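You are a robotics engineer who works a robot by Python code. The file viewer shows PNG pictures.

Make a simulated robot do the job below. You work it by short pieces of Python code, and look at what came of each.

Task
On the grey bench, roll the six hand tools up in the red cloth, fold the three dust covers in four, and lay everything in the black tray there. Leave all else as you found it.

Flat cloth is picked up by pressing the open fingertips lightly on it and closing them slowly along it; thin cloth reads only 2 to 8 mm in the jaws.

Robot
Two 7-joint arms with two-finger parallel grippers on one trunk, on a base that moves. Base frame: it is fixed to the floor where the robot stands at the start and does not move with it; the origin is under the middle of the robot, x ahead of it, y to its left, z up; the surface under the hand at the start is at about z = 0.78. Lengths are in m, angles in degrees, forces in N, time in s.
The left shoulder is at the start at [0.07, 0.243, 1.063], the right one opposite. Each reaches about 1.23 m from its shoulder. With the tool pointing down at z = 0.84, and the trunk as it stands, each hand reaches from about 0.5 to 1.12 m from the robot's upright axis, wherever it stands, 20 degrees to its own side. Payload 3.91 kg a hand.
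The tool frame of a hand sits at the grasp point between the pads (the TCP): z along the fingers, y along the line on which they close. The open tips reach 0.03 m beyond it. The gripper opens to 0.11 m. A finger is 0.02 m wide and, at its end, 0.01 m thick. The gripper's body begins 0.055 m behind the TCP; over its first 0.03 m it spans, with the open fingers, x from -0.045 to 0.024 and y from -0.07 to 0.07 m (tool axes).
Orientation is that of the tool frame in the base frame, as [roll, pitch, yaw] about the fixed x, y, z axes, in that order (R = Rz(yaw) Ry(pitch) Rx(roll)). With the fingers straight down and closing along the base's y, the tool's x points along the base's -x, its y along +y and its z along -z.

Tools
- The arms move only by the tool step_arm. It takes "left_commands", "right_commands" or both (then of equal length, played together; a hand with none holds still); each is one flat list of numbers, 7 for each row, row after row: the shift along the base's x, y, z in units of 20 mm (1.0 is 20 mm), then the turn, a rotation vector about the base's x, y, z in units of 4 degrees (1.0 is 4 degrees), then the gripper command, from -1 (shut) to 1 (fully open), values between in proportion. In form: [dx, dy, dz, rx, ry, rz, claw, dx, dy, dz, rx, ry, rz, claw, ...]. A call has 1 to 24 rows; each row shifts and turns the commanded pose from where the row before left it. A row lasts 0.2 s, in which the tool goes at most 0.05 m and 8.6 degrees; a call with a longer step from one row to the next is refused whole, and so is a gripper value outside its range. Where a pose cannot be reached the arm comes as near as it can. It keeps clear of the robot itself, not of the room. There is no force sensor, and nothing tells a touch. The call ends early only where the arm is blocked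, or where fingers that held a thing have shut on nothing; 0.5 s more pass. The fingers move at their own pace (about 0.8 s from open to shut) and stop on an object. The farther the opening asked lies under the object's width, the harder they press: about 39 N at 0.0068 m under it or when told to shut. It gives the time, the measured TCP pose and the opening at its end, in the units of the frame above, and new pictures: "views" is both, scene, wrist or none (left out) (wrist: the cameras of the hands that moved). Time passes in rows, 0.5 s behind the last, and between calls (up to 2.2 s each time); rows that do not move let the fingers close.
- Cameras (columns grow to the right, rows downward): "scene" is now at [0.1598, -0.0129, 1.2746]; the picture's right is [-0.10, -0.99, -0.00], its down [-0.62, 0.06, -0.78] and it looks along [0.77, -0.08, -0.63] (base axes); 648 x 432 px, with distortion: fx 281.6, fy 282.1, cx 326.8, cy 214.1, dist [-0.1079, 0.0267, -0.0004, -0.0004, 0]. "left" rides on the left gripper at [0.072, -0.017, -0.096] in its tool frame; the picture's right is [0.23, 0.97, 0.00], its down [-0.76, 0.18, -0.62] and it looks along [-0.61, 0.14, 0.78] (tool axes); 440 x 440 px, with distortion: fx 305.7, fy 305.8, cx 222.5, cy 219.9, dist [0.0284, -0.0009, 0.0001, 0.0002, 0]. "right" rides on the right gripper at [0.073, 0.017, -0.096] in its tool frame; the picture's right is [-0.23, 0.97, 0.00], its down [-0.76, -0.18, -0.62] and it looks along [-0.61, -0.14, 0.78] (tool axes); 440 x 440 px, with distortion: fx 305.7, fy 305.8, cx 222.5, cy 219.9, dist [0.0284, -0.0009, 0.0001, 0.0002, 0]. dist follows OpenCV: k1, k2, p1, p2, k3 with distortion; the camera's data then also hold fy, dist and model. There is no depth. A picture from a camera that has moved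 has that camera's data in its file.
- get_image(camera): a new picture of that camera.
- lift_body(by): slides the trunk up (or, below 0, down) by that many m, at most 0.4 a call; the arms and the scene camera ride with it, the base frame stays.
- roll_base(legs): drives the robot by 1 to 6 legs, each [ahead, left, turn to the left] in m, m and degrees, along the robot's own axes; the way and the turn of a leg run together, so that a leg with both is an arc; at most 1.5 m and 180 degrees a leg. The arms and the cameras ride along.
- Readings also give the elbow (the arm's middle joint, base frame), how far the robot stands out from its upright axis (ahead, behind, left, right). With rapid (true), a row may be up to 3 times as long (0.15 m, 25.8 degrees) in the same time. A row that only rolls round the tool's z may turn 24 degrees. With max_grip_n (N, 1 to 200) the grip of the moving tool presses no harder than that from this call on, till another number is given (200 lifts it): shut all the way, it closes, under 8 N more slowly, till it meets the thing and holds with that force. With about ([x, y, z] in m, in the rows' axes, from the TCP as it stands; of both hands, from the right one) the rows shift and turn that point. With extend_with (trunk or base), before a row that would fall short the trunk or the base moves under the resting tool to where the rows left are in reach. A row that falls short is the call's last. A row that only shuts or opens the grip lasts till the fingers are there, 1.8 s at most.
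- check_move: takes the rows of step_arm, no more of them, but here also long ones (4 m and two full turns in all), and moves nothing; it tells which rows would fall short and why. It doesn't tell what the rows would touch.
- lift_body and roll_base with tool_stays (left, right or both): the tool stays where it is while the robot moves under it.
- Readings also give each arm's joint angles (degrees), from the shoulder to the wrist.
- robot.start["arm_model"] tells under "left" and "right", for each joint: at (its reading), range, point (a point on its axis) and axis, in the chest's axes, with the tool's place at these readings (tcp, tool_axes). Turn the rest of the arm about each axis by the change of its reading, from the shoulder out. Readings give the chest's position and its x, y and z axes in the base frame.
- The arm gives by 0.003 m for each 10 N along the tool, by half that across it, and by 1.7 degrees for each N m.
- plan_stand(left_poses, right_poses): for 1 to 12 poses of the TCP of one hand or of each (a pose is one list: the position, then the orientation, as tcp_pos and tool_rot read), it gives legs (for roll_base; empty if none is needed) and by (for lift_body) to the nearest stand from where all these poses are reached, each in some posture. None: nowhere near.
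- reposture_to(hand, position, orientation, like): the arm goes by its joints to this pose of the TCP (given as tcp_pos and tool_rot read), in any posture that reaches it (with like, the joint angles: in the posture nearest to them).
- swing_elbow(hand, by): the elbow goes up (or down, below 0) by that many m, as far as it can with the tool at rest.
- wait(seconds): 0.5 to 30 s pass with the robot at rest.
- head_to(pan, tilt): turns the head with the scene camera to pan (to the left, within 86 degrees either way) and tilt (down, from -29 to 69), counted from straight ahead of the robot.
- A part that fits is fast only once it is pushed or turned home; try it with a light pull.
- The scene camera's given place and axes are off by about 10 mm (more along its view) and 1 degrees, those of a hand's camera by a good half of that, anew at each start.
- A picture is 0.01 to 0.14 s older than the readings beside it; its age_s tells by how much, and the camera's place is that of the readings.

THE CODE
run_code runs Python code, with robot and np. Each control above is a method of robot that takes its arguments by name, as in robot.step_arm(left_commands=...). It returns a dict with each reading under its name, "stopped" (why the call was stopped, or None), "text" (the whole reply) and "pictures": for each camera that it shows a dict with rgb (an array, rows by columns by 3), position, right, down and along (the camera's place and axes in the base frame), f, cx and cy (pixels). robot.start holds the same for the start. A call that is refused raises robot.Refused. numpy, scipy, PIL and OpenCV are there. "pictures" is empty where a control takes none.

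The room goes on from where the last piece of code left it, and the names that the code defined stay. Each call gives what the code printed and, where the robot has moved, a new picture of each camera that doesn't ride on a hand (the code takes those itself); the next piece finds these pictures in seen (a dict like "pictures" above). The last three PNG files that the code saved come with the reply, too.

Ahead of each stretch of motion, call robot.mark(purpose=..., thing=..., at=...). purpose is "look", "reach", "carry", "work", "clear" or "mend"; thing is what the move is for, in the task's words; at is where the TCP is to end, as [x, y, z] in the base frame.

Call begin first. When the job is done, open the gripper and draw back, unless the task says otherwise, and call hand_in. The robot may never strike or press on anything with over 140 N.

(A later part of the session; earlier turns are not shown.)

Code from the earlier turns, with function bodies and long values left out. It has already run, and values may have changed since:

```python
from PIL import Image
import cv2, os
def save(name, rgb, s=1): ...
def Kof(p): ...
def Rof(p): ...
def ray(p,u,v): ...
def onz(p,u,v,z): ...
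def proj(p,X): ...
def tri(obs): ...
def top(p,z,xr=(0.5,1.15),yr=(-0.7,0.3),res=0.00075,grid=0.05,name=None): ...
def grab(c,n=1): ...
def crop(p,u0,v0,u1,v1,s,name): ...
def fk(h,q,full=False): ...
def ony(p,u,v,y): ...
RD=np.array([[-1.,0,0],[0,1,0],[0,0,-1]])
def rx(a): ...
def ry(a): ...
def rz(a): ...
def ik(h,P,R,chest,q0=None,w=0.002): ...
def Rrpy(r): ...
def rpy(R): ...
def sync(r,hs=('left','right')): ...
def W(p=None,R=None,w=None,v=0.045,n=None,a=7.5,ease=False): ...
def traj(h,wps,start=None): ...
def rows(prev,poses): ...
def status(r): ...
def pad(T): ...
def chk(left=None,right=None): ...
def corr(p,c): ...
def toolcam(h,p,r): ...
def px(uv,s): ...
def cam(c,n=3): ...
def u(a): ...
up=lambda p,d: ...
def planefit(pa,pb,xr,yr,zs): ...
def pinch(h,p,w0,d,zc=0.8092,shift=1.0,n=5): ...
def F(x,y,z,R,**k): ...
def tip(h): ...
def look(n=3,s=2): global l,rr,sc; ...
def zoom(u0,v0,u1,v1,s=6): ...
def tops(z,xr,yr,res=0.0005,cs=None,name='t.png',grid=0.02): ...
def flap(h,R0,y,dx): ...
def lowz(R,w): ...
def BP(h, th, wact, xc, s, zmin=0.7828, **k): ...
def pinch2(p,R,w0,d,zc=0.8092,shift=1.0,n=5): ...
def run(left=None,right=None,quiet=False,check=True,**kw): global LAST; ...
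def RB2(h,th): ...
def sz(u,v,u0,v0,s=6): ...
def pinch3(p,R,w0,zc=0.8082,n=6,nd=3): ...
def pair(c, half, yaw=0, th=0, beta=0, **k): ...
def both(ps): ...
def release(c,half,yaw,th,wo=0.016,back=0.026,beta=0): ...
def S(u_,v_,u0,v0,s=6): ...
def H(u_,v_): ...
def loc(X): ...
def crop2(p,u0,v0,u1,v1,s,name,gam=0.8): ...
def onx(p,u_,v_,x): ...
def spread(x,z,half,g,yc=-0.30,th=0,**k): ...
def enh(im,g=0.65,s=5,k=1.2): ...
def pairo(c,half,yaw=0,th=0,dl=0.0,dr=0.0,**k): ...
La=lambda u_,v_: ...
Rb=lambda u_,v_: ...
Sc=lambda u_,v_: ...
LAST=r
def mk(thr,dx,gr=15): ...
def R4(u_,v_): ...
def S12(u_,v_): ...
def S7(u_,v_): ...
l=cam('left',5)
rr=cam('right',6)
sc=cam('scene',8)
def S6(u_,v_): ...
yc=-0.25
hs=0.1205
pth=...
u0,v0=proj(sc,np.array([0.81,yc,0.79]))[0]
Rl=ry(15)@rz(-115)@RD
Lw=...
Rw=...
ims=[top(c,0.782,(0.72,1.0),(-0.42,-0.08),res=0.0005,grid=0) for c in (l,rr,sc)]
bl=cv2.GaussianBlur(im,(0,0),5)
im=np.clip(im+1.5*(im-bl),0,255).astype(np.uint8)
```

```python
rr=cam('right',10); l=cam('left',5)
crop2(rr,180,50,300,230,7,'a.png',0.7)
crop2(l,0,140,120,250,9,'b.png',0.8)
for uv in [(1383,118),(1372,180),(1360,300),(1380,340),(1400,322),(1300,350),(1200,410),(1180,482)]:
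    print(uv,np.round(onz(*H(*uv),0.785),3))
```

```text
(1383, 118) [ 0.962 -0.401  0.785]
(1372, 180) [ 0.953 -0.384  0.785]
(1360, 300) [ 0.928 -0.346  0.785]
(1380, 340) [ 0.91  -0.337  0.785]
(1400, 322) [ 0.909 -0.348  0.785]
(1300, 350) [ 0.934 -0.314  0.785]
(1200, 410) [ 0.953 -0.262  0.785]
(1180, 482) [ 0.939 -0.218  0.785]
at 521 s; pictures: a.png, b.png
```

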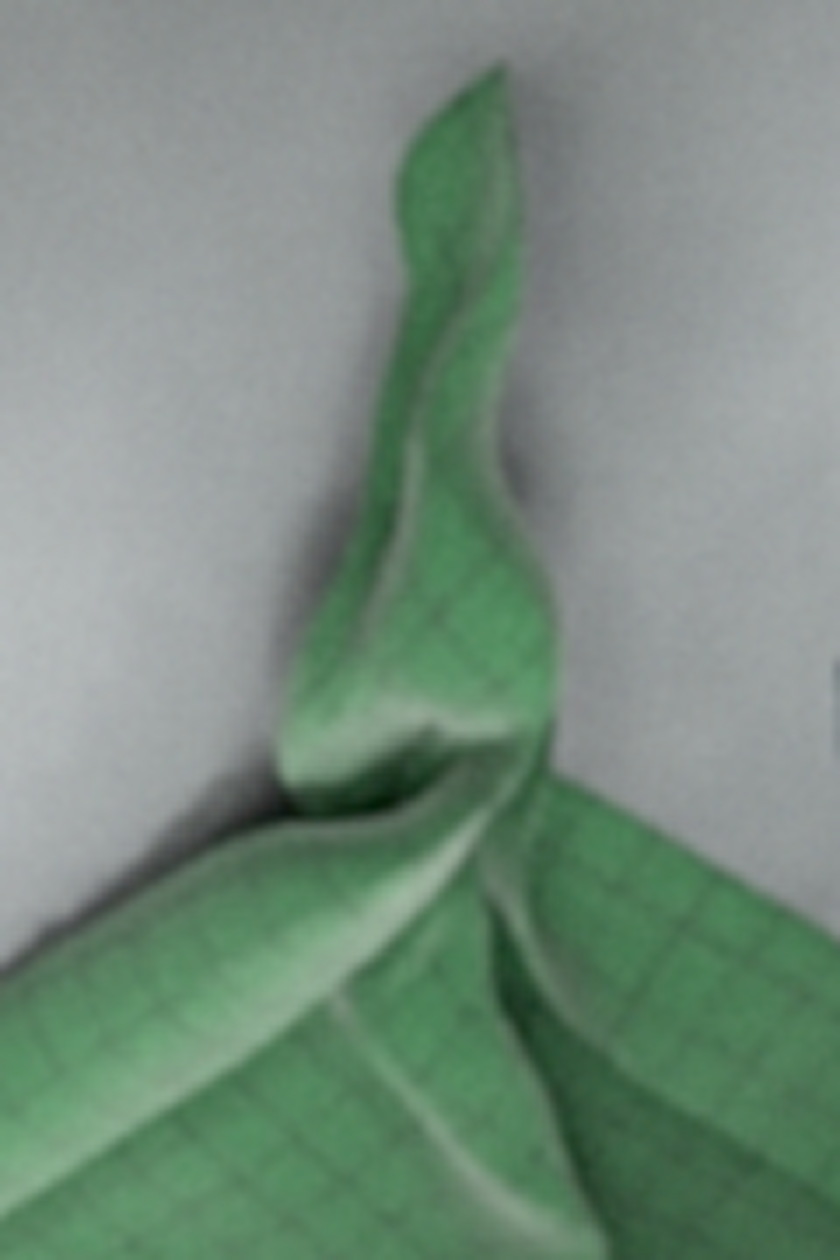

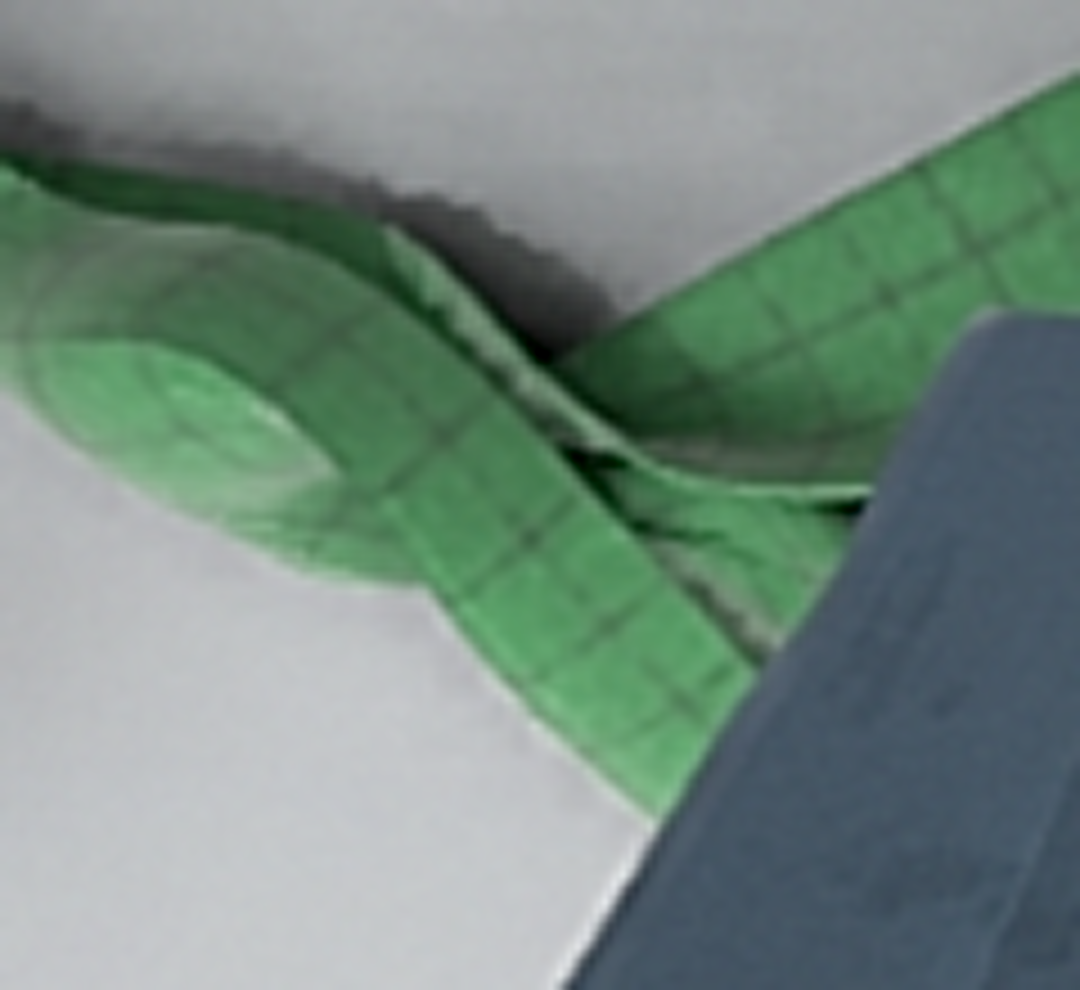

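```python
sc=cam('scene',10)
t=top(sc,0.7815,(0.72,1.01),(-0.42,-0.08),res=0.0003,grid=0).astype(np.float32)
bl=cv2.GaussianBlur(t,(0,0),9); t=np.clip((t+2.0*(t-bl))*1.25,0,255).astype(np.uint8)
Image.fromarray(t).save('t.png')
# near edge from colour mask
m=(t[...,1].astype(int)-t[...,0].astype(int))>22
pts=[]
for c in range(0,m.shape[1],20):
    r_=np.where(m[:,c])[0]
    if len(r_)>30: pts.append((1.01-r_.max()*0.0003,-0.08-c*0.0003))
pts=np.array(pts); print(np.round(pts,3).tolist())
print('Q',np.round(onz(*H(497,160),0.783),4),[np.round(onz(*H(*uv),0.7815),3) for uv in [(560,280),(600,360),(630,440),(635,520),(628,605)]])
```

```text
[[0.779, -0.104], [0.777, -0.11], [0.775, -0.116], [0.773, -0.122], [0.772, -0.128], [0.769, -0.134], [0.767, -0.14], [0.766, -0.146], [0.764, -0.152], [0.762, -0.158], [0.76, -0.164], [0.757, -0.17], [0.756, -0.176], [0.756, -0.182], [0.754, -0.188], [0.753, -0.194], [0.752, -0.2], [0.75, -0.206], [0.749, -0.212], [0.748, -0.218], [0.747, -0.224], [0.746, -0.23], [0.747, -0.236], [0.747, -0.242], [0.746, -0.248], [0.747, -0.254], [0.747, -0.26], [0.746, -0.266], [0.748, -0.272], [0.748, -0.278], [0.749, -0.284], [0.75, -0.29], [0.75, -0.296], [0.752, -0.302], [0.753, -0.308], [0.754, -0.314], [0.756, -0.32], [0.759, -0.326], [0.76, -0.332], [0.762, -0.338], [0.762, -0.344], [0.763, -0.35]]
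Q [ 0.7615 -0.3564  0.783 ] [array([ 0.755, -0.309,  0.782]), array([ 0.75 , -0.271,  0.782]), array([ 0.748, -0.227,  0.782]), array([ 0.757, -0.177,  0.782]), array([ 0.776, -0.113,  0.782])]
at 521 s; pictures: t.png
```

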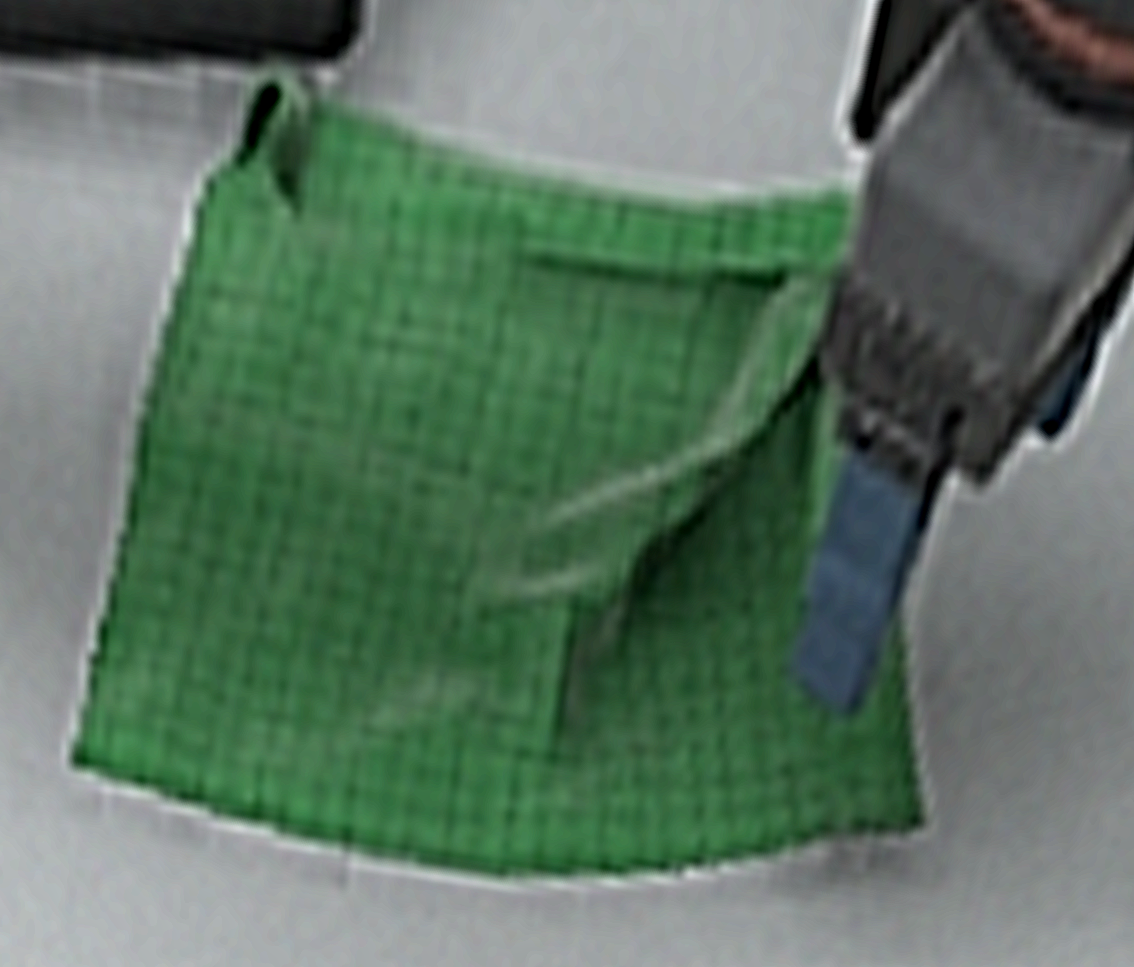

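```python
robot.mark(purpose='reach',thing='green dust cover',at=[0.771,-0.2325,0.8075])
yaw=77; RL1=rz(yaw-90)@RD; RR1=rz(yaw+90)@RD
pn=np.array([0.7715,-0.2328]); pf0=np.array([0.906,-0.2640]); pf=np.array([0.928,-0.2690])
Lw=[W([0.772,-0.25,0.85],rz(8)@RD,0.05,n=6),W([*pn,0.818],RL1,0.044,n=3),W([*pn,0.8075],n=2)]
Rw=[W([0.915,-0.28,0.86],rz(160)@RD,0.05,n=6),W([*pf0,0.825],RR1,0.044,n=3),W([*pf0,0.8135],n=2),W([*pf,0.8135],n=4)]
run(left=traj('left',Lw),right=traj('right',Rw))
look(2)
```

```text
t=524.4 stop=None
 left p=[ 0.7706 -0.2328  0.8114] err_mm=[-0.9  0.   3.9] rot_err=[ 0.   0.2 -0.1] w=0.0432 q=[  83   23 -102  119   76  -80   84] el=[0.79 0.26 1.1 ]
 right p=[ 0.9271 -0.2691  0.814 ] err_mm=[-0.9 -0.1  0.5] rot_err=[-0.   0.  -0.2] w=0.0432 q=[  89   38 -107  109   83  -74  -95] el=[ 0.73 -0.71  1.15]
at 524 s; pictures: scene, h.png
```

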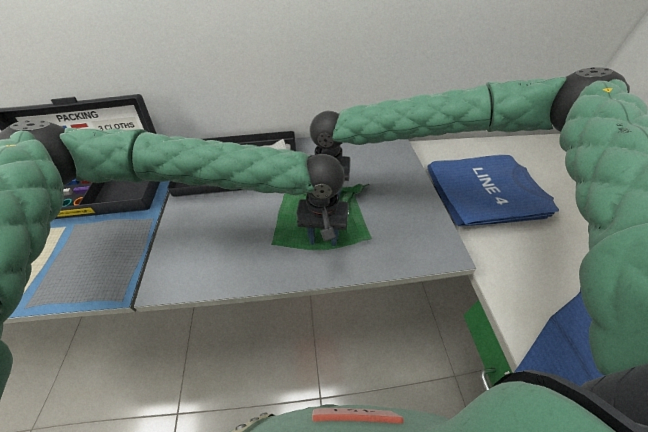

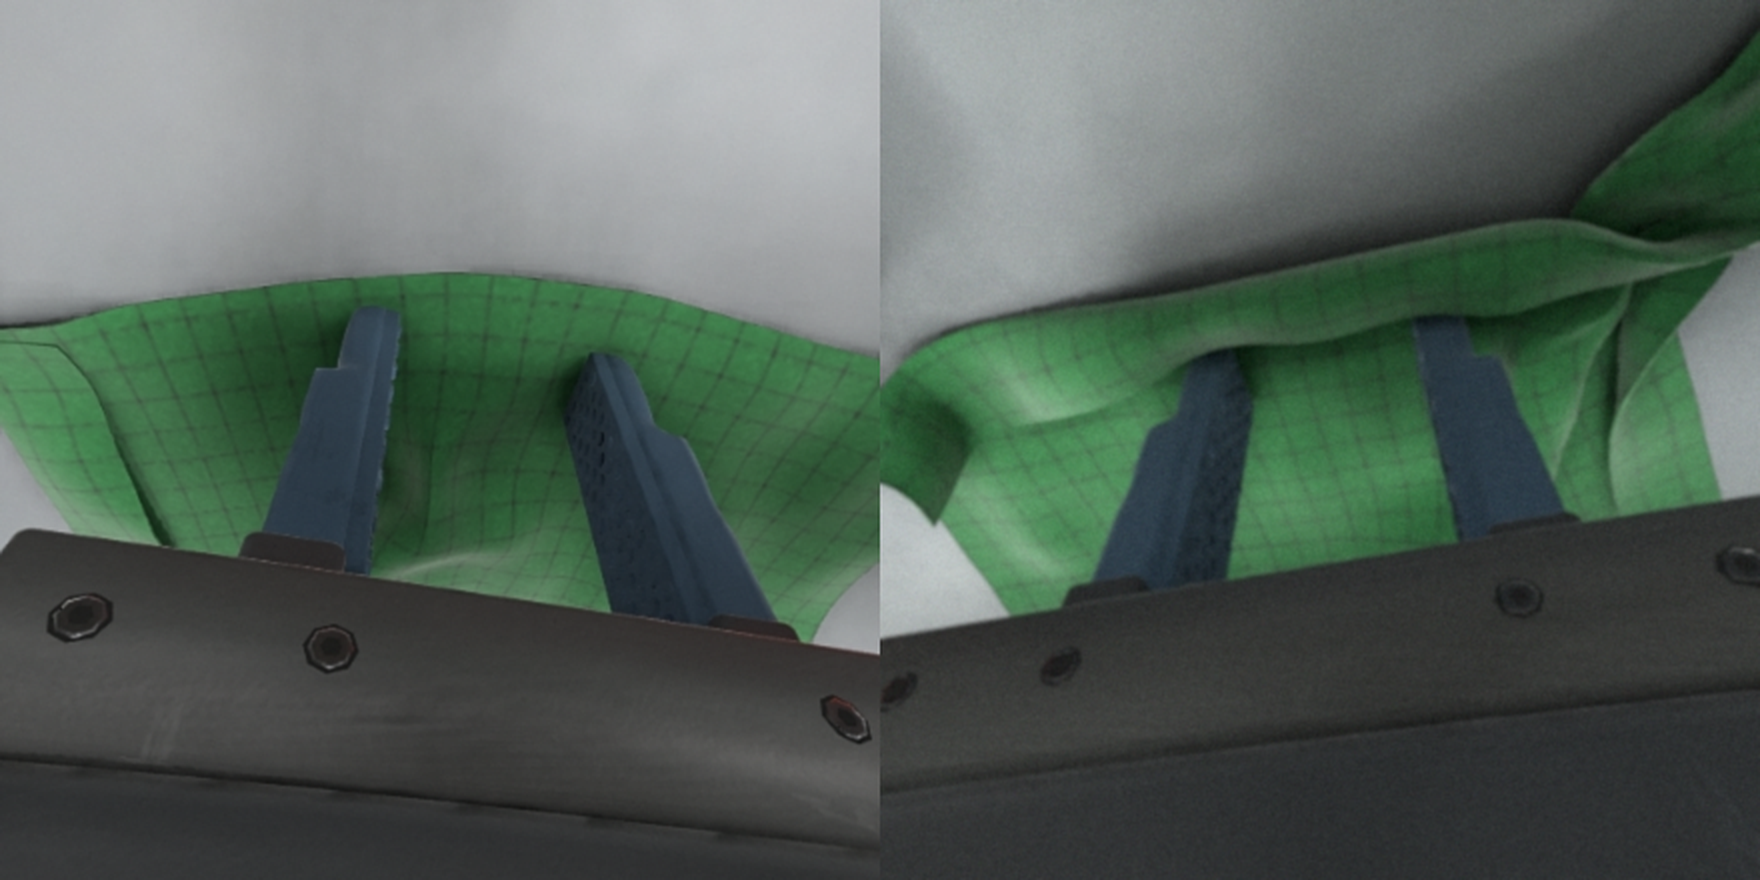

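```python
print([np.round(onz(*H(*uv),0.787),3) for uv in [(1330,255),(1330,345)]])
robot.mark(purpose='work',thing='green dust cover',at=[0.947,-0.2735,0.813])
pf=np.array([0.947,-0.2735])
run(right=traj('right',[W([*pf,0.8128],n=5)]))
look(2)
```

```text
[array([ 0.953, -0.283,  0.787]), array([ 0.933, -0.273,  0.787])]
t=526.0 stop=None
 left p=[ 0.7705 -0.2328  0.8114] err_mm=[-1.   0.   3.9] rot_err=[ 0.   0.1 -0.1] w=0.0432 q=[  83   23 -103  118   76  -80   84] el=[0.79 0.26 1.1 ]
 right p=[ 0.9462 -0.2737  0.8131] err_mm=[-0.8 -0.2  0.3] rot_err=[-0.   0.  -0.1] w=0.0432 q=[  89   38 -107  106   84  -73  -97] el=[ 0.73 -0.71  1.16]
at 526 s; pictures: scene, h.png
```

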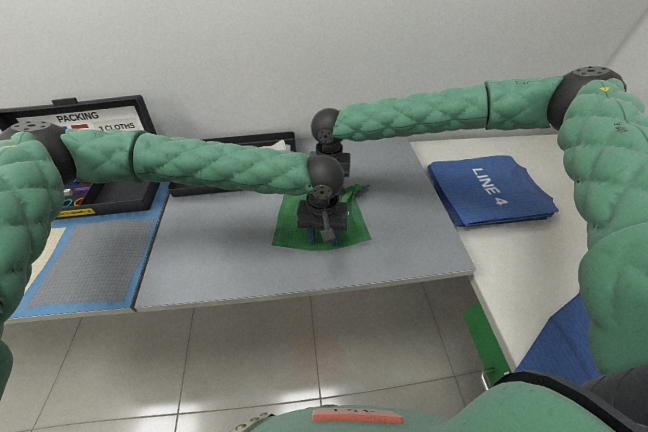

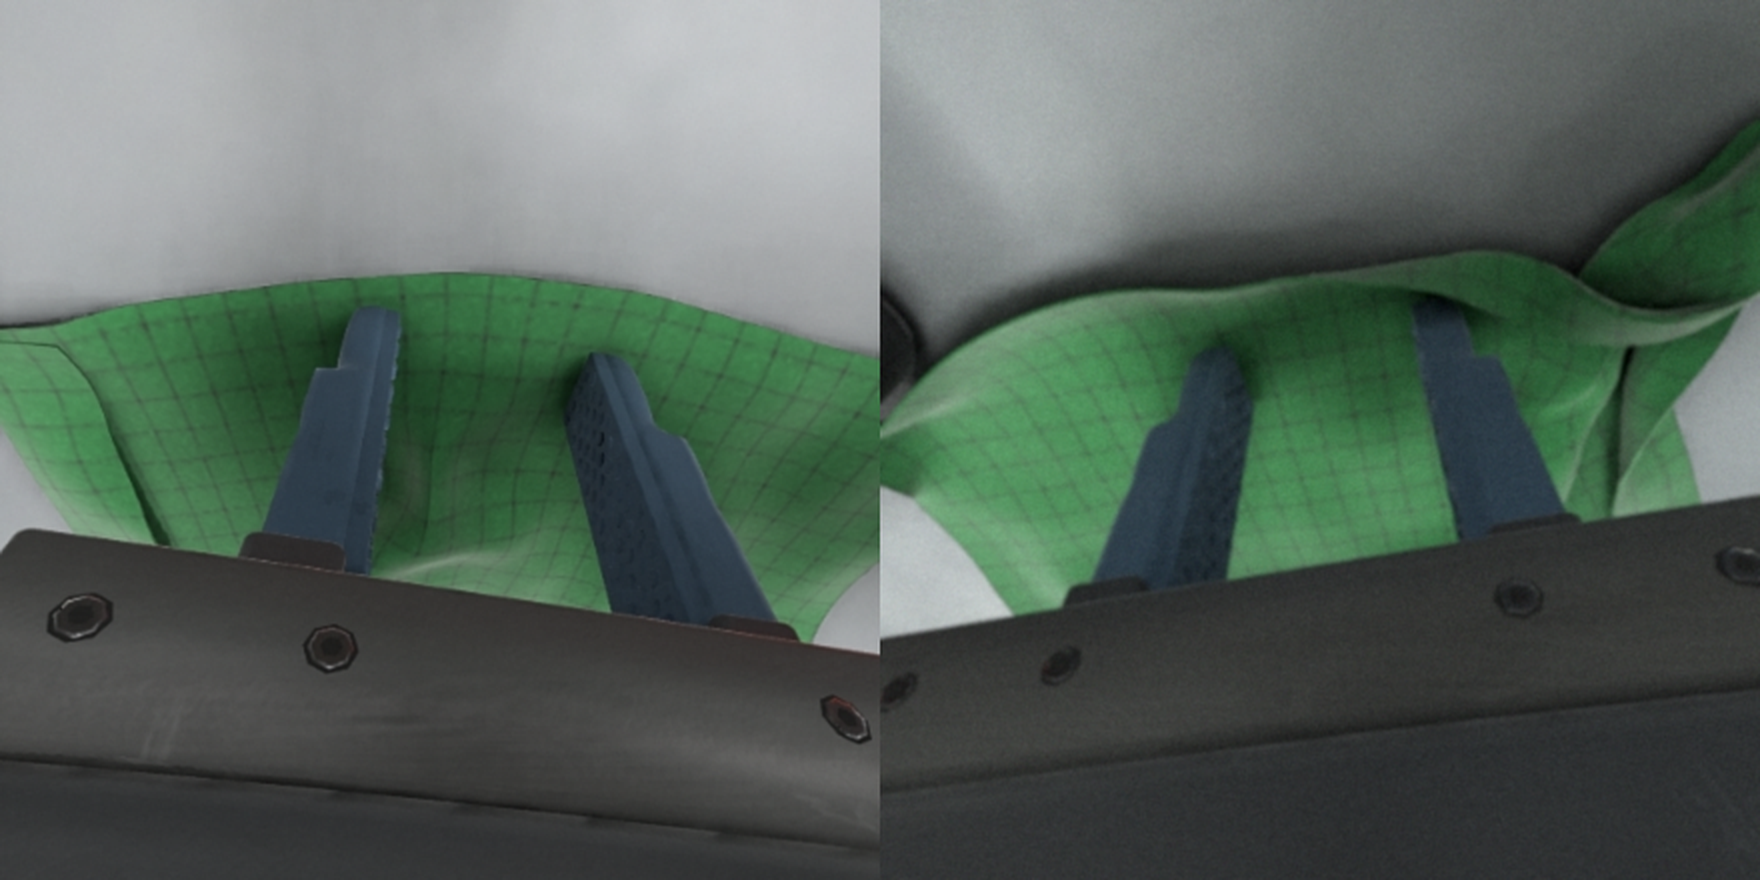

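```python
rr=cam('right',8); sc=cam('scene',8)
ims=[top(c,0.782,(0.80,1.01),(-0.41,-0.11),res=0.0003,grid=0) for c in (rr,sc)]
im=np.vstack(ims).astype(np.float32)
bl=cv2.GaussianBlur(im,(0,0),8); im=np.clip((im+2*(im-bl))*1.25,0,255).astype(np.uint8)
for k in (0,1):
    cv2.circle(im,(int((-0.11+0.2737)/0.0003),int((1.01-0.9462)/0.0003)+k*ims[0].shape[0]),5,(255,0,0),-1)
Image.fromarray(im).save('t.png')
```

```text
at 526 s; pictures: t.png
```

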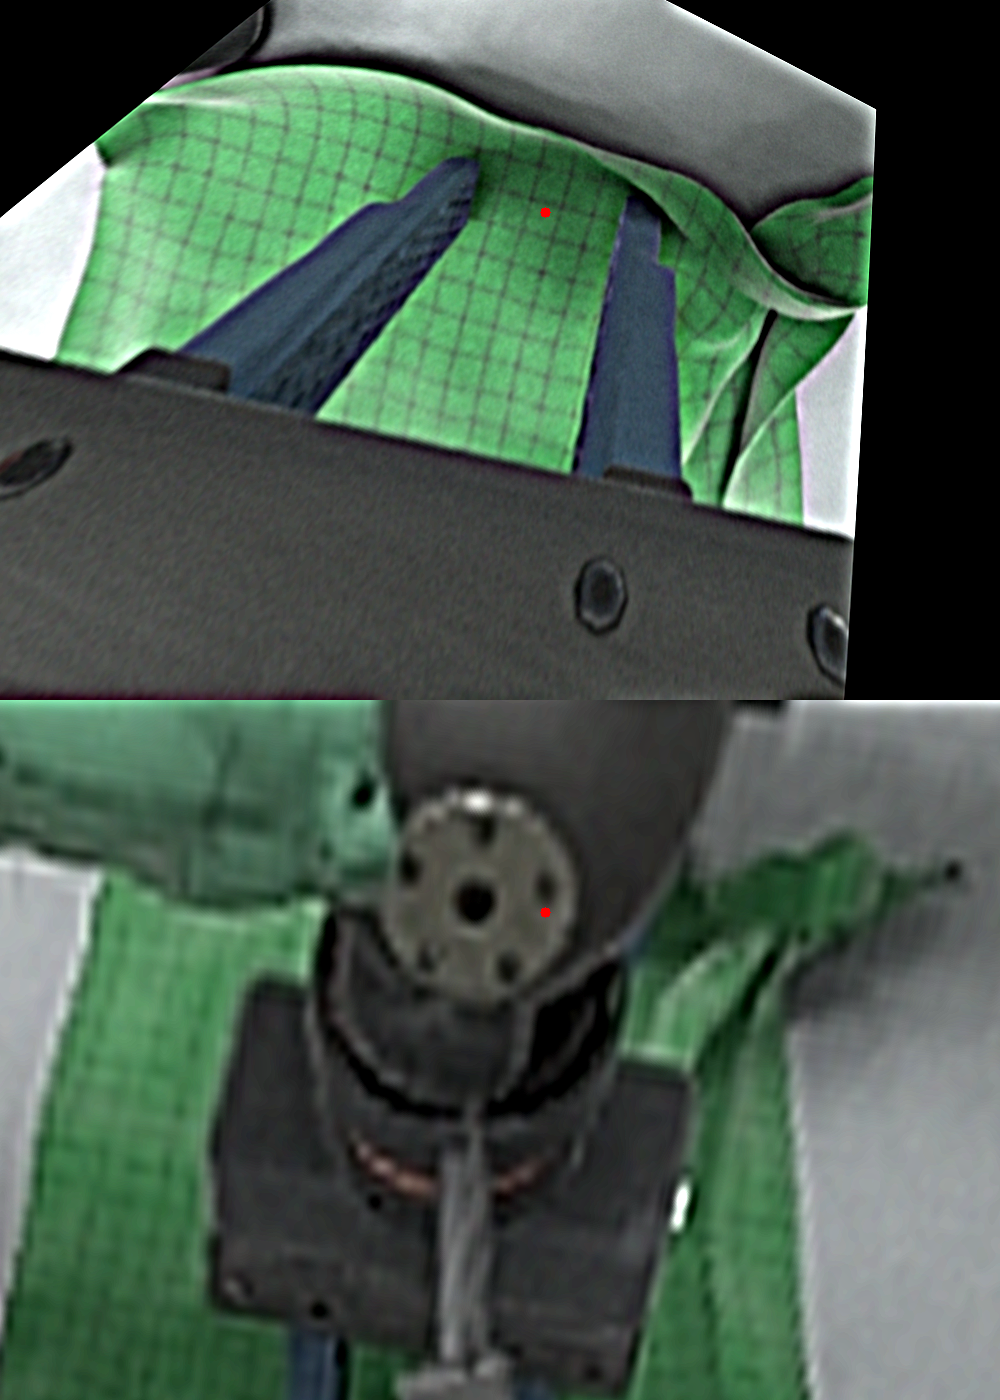

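```python
robot.mark(purpose='work',thing='green dust cover',at=[0.85,-0.25,0.98])
pf=np.array([0.9445,-0.273])
Rw=[W([*pf,0.8074],n=2),W(n=1),W(w=0.008,n=6),W(w=0.0,n=1),W(n=2)]
Lw=[W(n=3),W(w=0.008,n=6),W(w=0.0,n=1),W(n=2)]
run(left=traj('left',Lw),right=traj('right',Rw),quiet=True)
print(LAST['left_width'],LAST['right_width'])
c0=(pn+pf)/2; h0=np.linalg.norm(pn-pf)/2; print(c0,h0)
if min(LAST['left_width'],LAST['right_width'])>0.001:
    run(**both([pair([c0[0],c0[1],0.82],h0-0.001,77,n=3),pair([c0[0]-0.01,c0[1],0.90],h0-0.001,68,n=4),pair([c0[0]-0.05,c0[1],0.965],h0-0.001,38,n=4)]))
look(2)
u0,v0=proj(sc,np.array([c0[0]-0.05,c0[1],0.90]))[0]
crop2(sc,int(u0)-80,int(v0)-70,int(u0)+80,int(v0)+70,6,'c.png',0.7)
```

```text
0.0019 0.0019
[ 0.858  -0.2529] 0.08880461699709088
t=533.3 stop=None
 left p=[ 0.7537 -0.1839  0.9948] err_mm=[-0.2 -0.2 -0.2] rot_err=[ 0.3 -0.1  0.1] w=0.0019 q=[ 95  29 -93 127  92 -87  46] el=[0.77 0.32 1.22]
 right p=[ 0.8621 -0.3229  0.9948] err_mm=[ 0.  -0.8 -0.2] rot_err=[-0.   0.2 -0.3] w=0.0019 q=[ 101   48 -101  122   94  -84  -55] el=[ 0.67 -0.78  1.24]
at 534 s; pictures: scene, h.png, c.png
```

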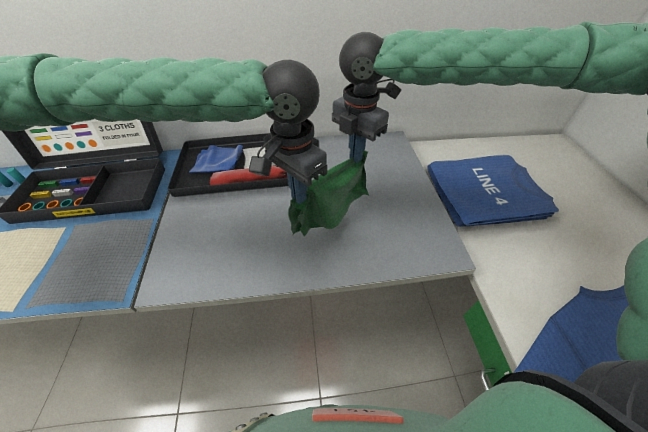

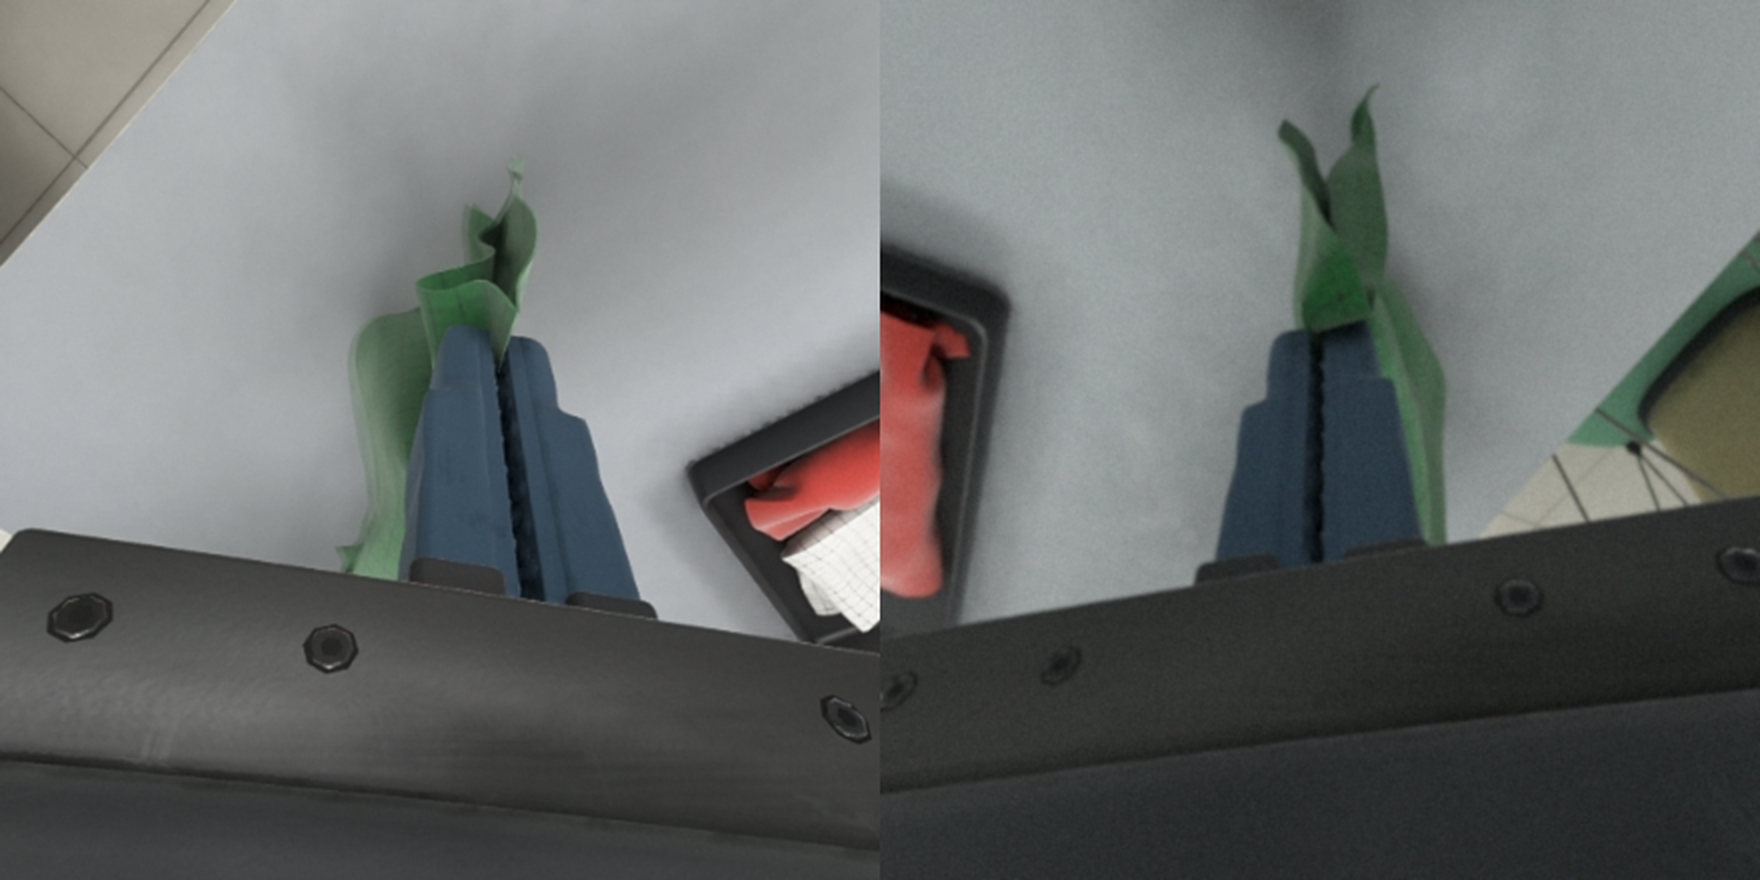

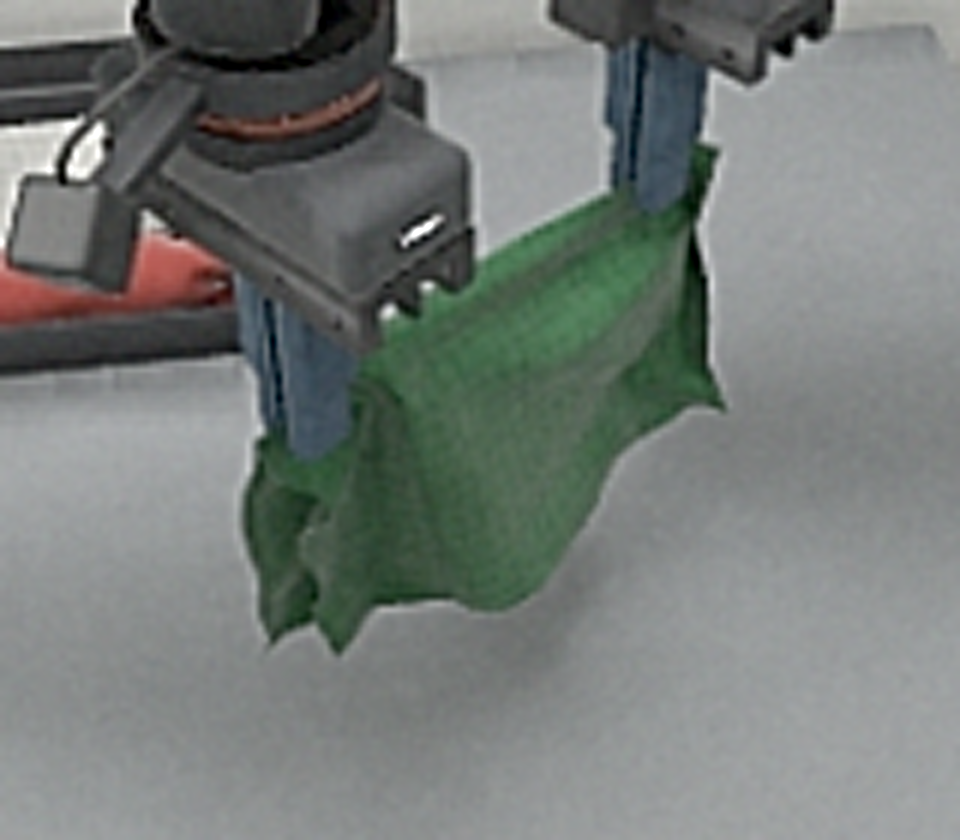

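```python
robot.mark(purpose='work',thing='green dust cover',at=[0.885,-0.18,0.813])
hh=h0; y1=-0.18
pth=[pair([0.70,-0.215,0.965],hh,10,14,n=4),pair([0.61,-0.19,0.945],hh,0,33,n=4),pair([0.603,y1,0.90],hh,0,35,n=2),pair([0.605,y1,0.845],hh,0,36,n=3),pair([0.65,y1,0.815],hh,0,40,n=3),pair([0.74,y1,0.803],hh,0,44,n=5),pair([0.83,y1,0.798],hh,0,46,n=5),pair([0.862,y1,0.7925],hh,0,46,n=3)]
run(**both(pth))
look(2)
u0,v0=proj(sc,np.array([0.80,y1,0.79]))[0]
crop2(sc,int(u0)-75,int(v0)-55,int(u0)+75,int(v0)+55,7,'c.png',0.7)
```

```text
t=542.2 stop=None
 left p=[ 0.8827 -0.0907  0.8137] err_mm=[-0.9  0.5  0.4] rot_err=[ 0.2 -0.1 -0.1] w=0.0019 q=[  76   30  -95   91  117 -101  -28] el=[0.75 0.32 1.06]
 right p=[ 0.8831 -0.2696  0.814 ] err_mm=[-0.5 -0.8  0.7] rot_err=[-0.2 -0.2 -0.2] w=0.0019 q=[  85   33 -107   93  123  -94  -33] el=[ 0.76 -0.67  1.13]
at 542 s; pictures: scene, h.png, c.png
```

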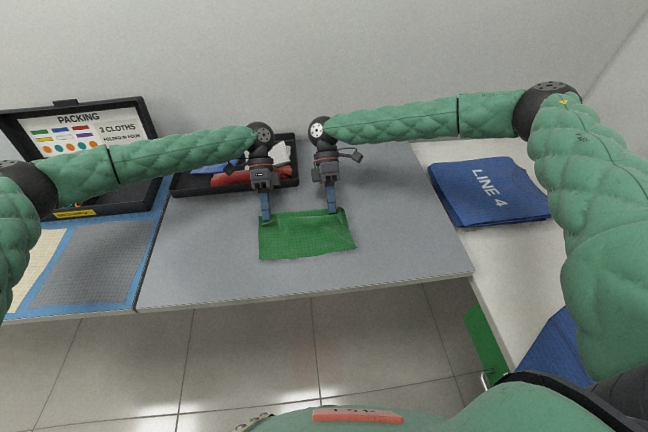

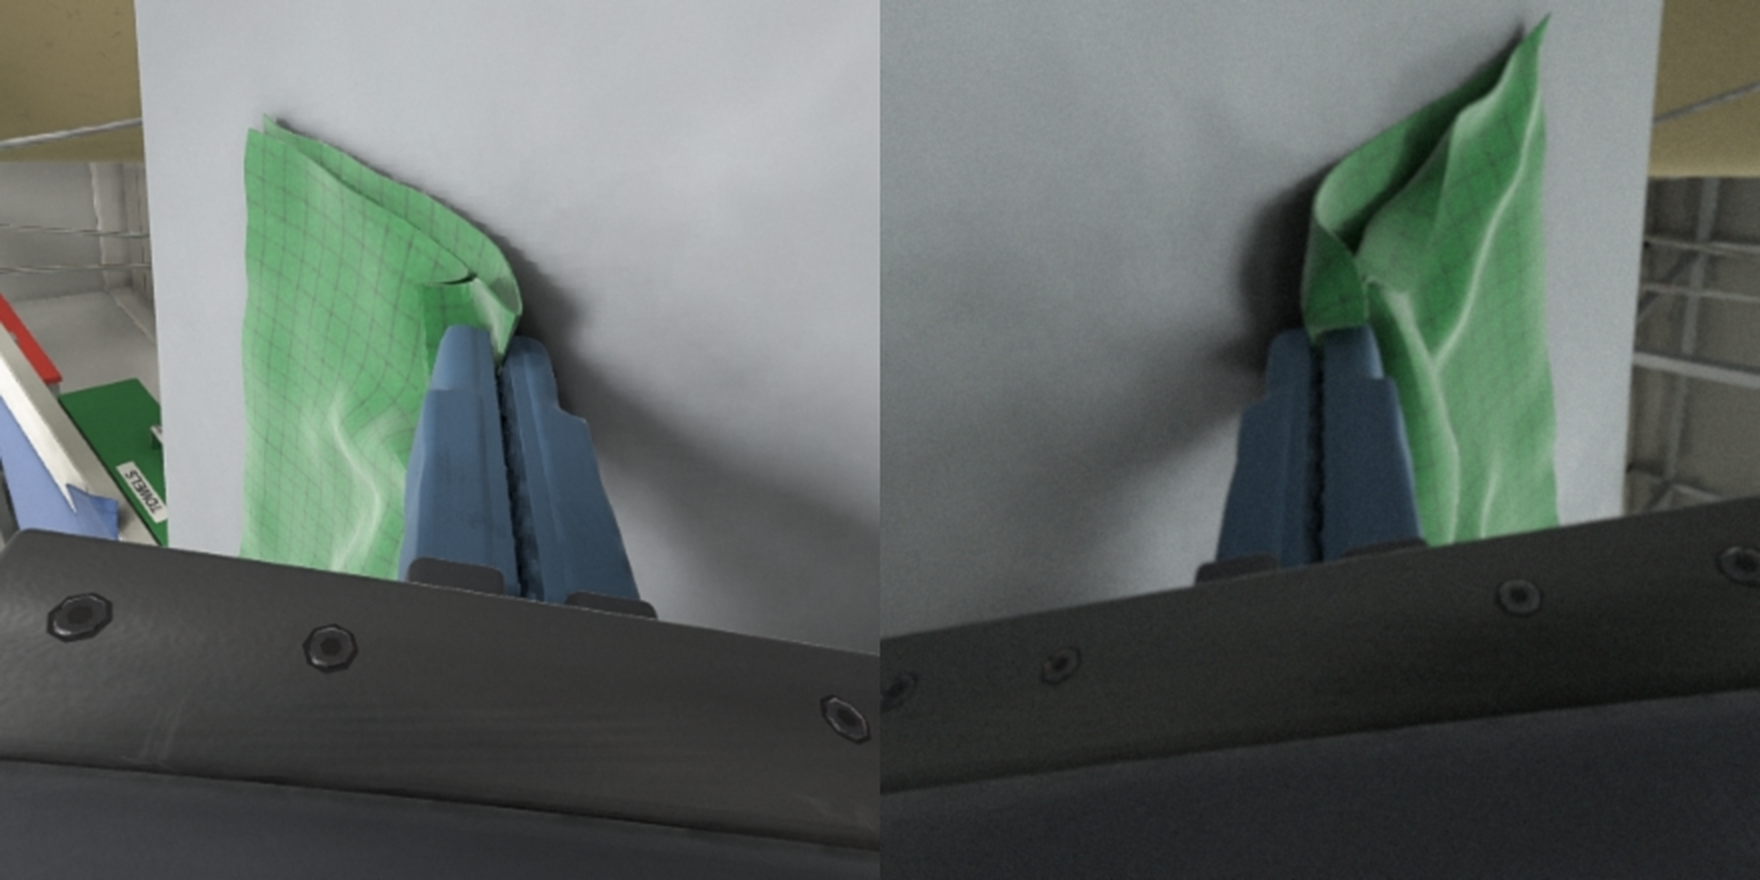

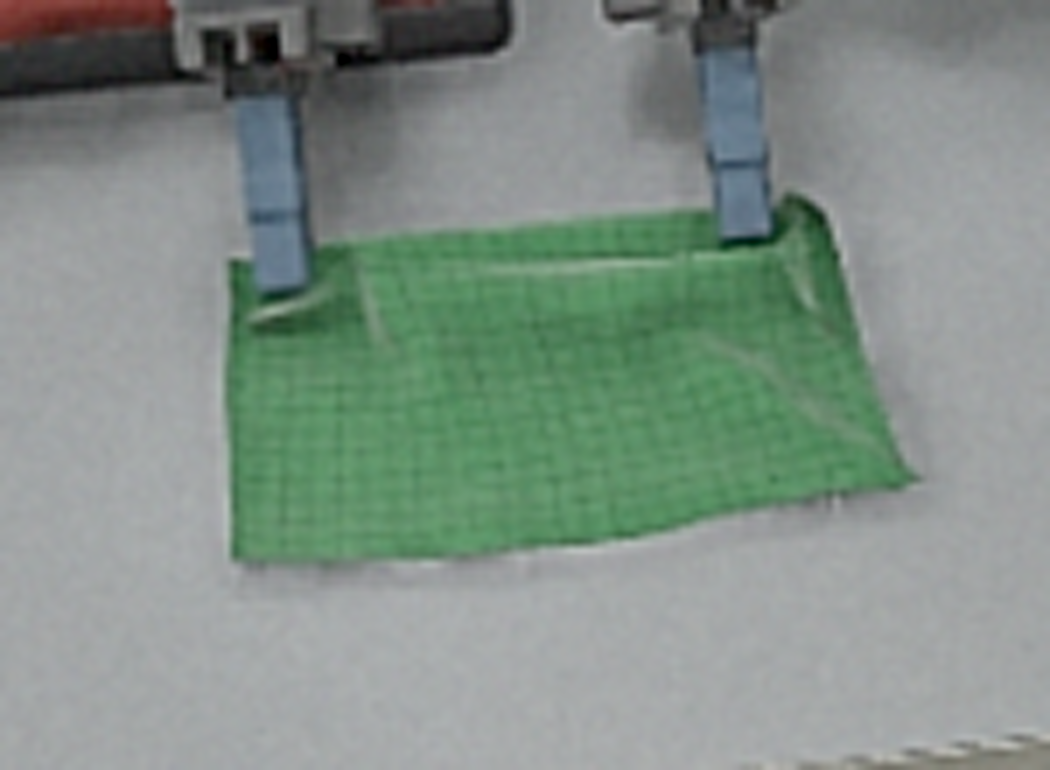

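```python
robot.mark(purpose='reach',thing='green dust cover',at=[0.81,-0.183,0.88])
c1=[0.862,y1,0.7925]
pth=release(c1,hh,0,46)+[pair([0.85,y1,0.855],hh-0.004,18,26,w=0.025,n=4),pair([0.82,-0.183,0.865],0.074,55,6,w=0.04,n=6),pair([0.812,-0.183,0.86],0.066,88,0,w=0.046,n=5)]
run(**both(pth))
look(3)
ims=[top(c,0.783,(0.72,0.91),(-0.33,-0.04),res=0.0004,grid=0.02) for c in (l,rr,sc)]
Image.fromarray(np.vstack(ims)).save('t.png')
```

```text
t=547.6 stop=None
 left p=[ 0.745  -0.1799  0.8899] err_mm=[-1.   0.8 -0.1] rot_err=[ 0.3  0.3 -0.4] w=0.0443 q=[ 87  29 -99 127  81 -83  96] el=[0.77 0.32 1.15]
 right p=[ 0.8786 -0.1866  0.8896] err_mm=[ 0.6 -1.3 -0.4] rot_err=[ 0.2  0.1 -0.2] w=0.0448 q=[  92   33 -104  114   86  -78  -96] el=[ 0.76 -0.66  1.2 ]
at 548 s; pictures: scene, h.png, t.png
```

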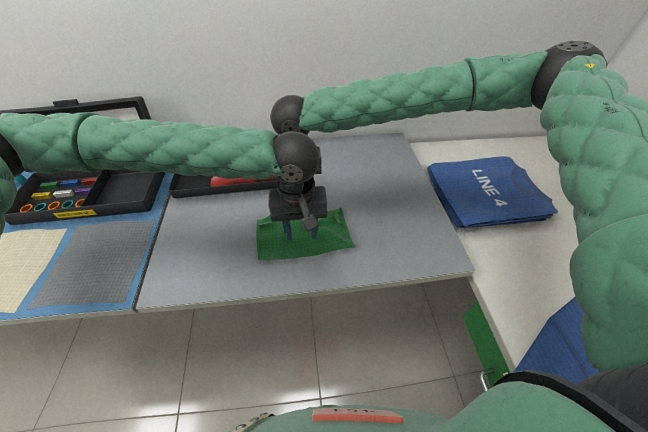

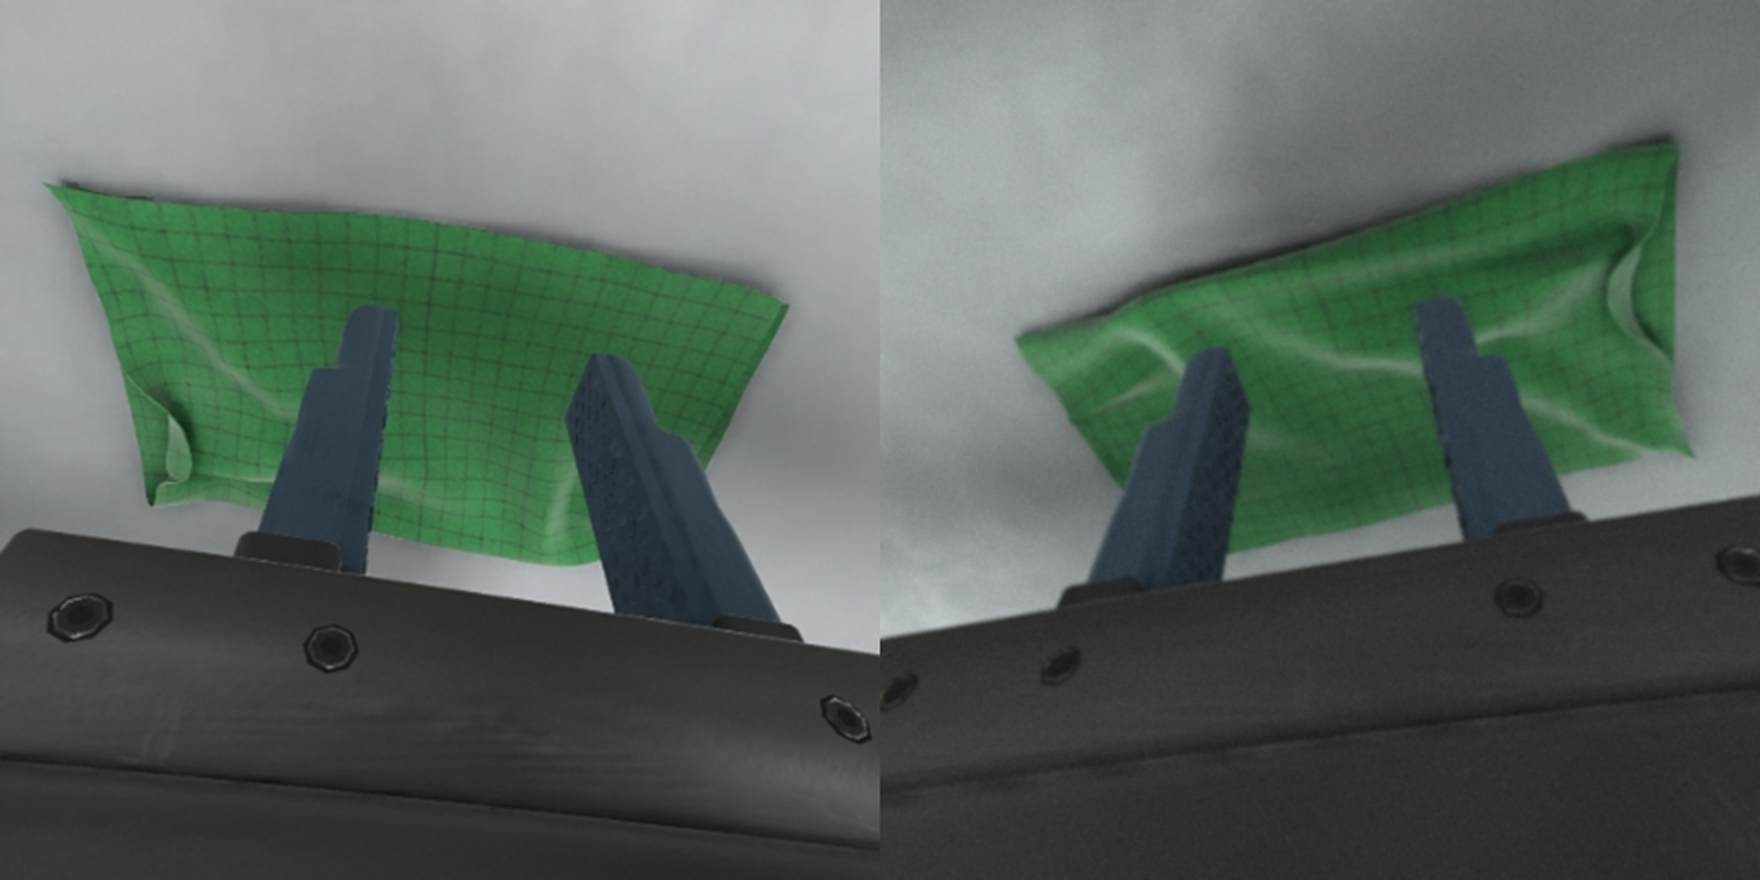

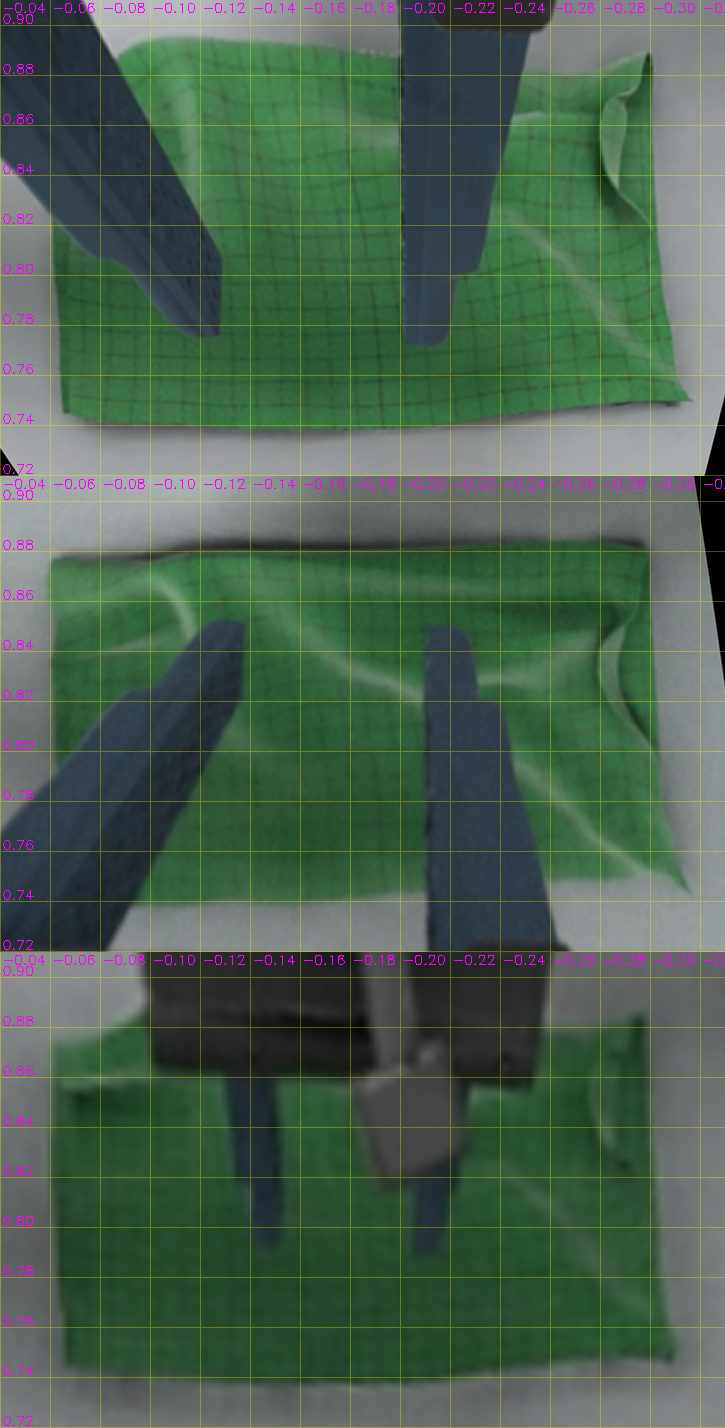

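```python
robot.mark(purpose='reach',thing='green dust cover',at=[0.815,-0.185,0.808])
pn=np.array([0.7645,-0.1875]); pf=np.array([0.8665,-0.1812])
c2=(pn+pf)/2; h2=np.linalg.norm(pn-pf)/2; d=(pn-pf)/2/h2; yaw2=np.degrees(np.arctan2(-d[0],d[1])); print(c2,h2,yaw2)
B=1.5
pth=[pair([*c2,0.792],h2,yaw2,0,B,w=0.056,n=4),pair([*c2,0.778],h2,yaw2,0,B,n=2),pair([*c2,0.778],h2,yaw2,0,B,n=1),pair([*c2,0.778],h2,yaw2,0,B,w=0.008,n=7),pair([*c2,0.778],h2,yaw2,0,B,w=0.0,n=1),pair([*c2,0.778],h2,yaw2,0,B,n=2)]
run(**both(pth))
look(3)
crop2(sc,245,190,375,275,8,'c.png',0.7)
```

```text
[ 0.8155  -0.18435] 0.051097186811017346 93.53436713876475
t=557.7 stop=None
 left p=[ 0.7633 -0.1868  0.8121] err_mm=[-0.4  0.7  4.1] rot_err=[-0.1  0.2 -0.2] w=0.0111 q=[  82   28 -103  122   73  -80  100] el=[0.77 0.3  1.1 ]
 right p=[ 0.8676 -0.1817  0.8121] err_mm=[ 0.3 -0.5  4.1] rot_err=[ 0.  -0.1 -0.2] w=0.0065 q=[  88   31 -107  112   82  -74 -101] el=[ 0.77 -0.65  1.15]
at 558 s; pictures: scene, h.png, c.png
```

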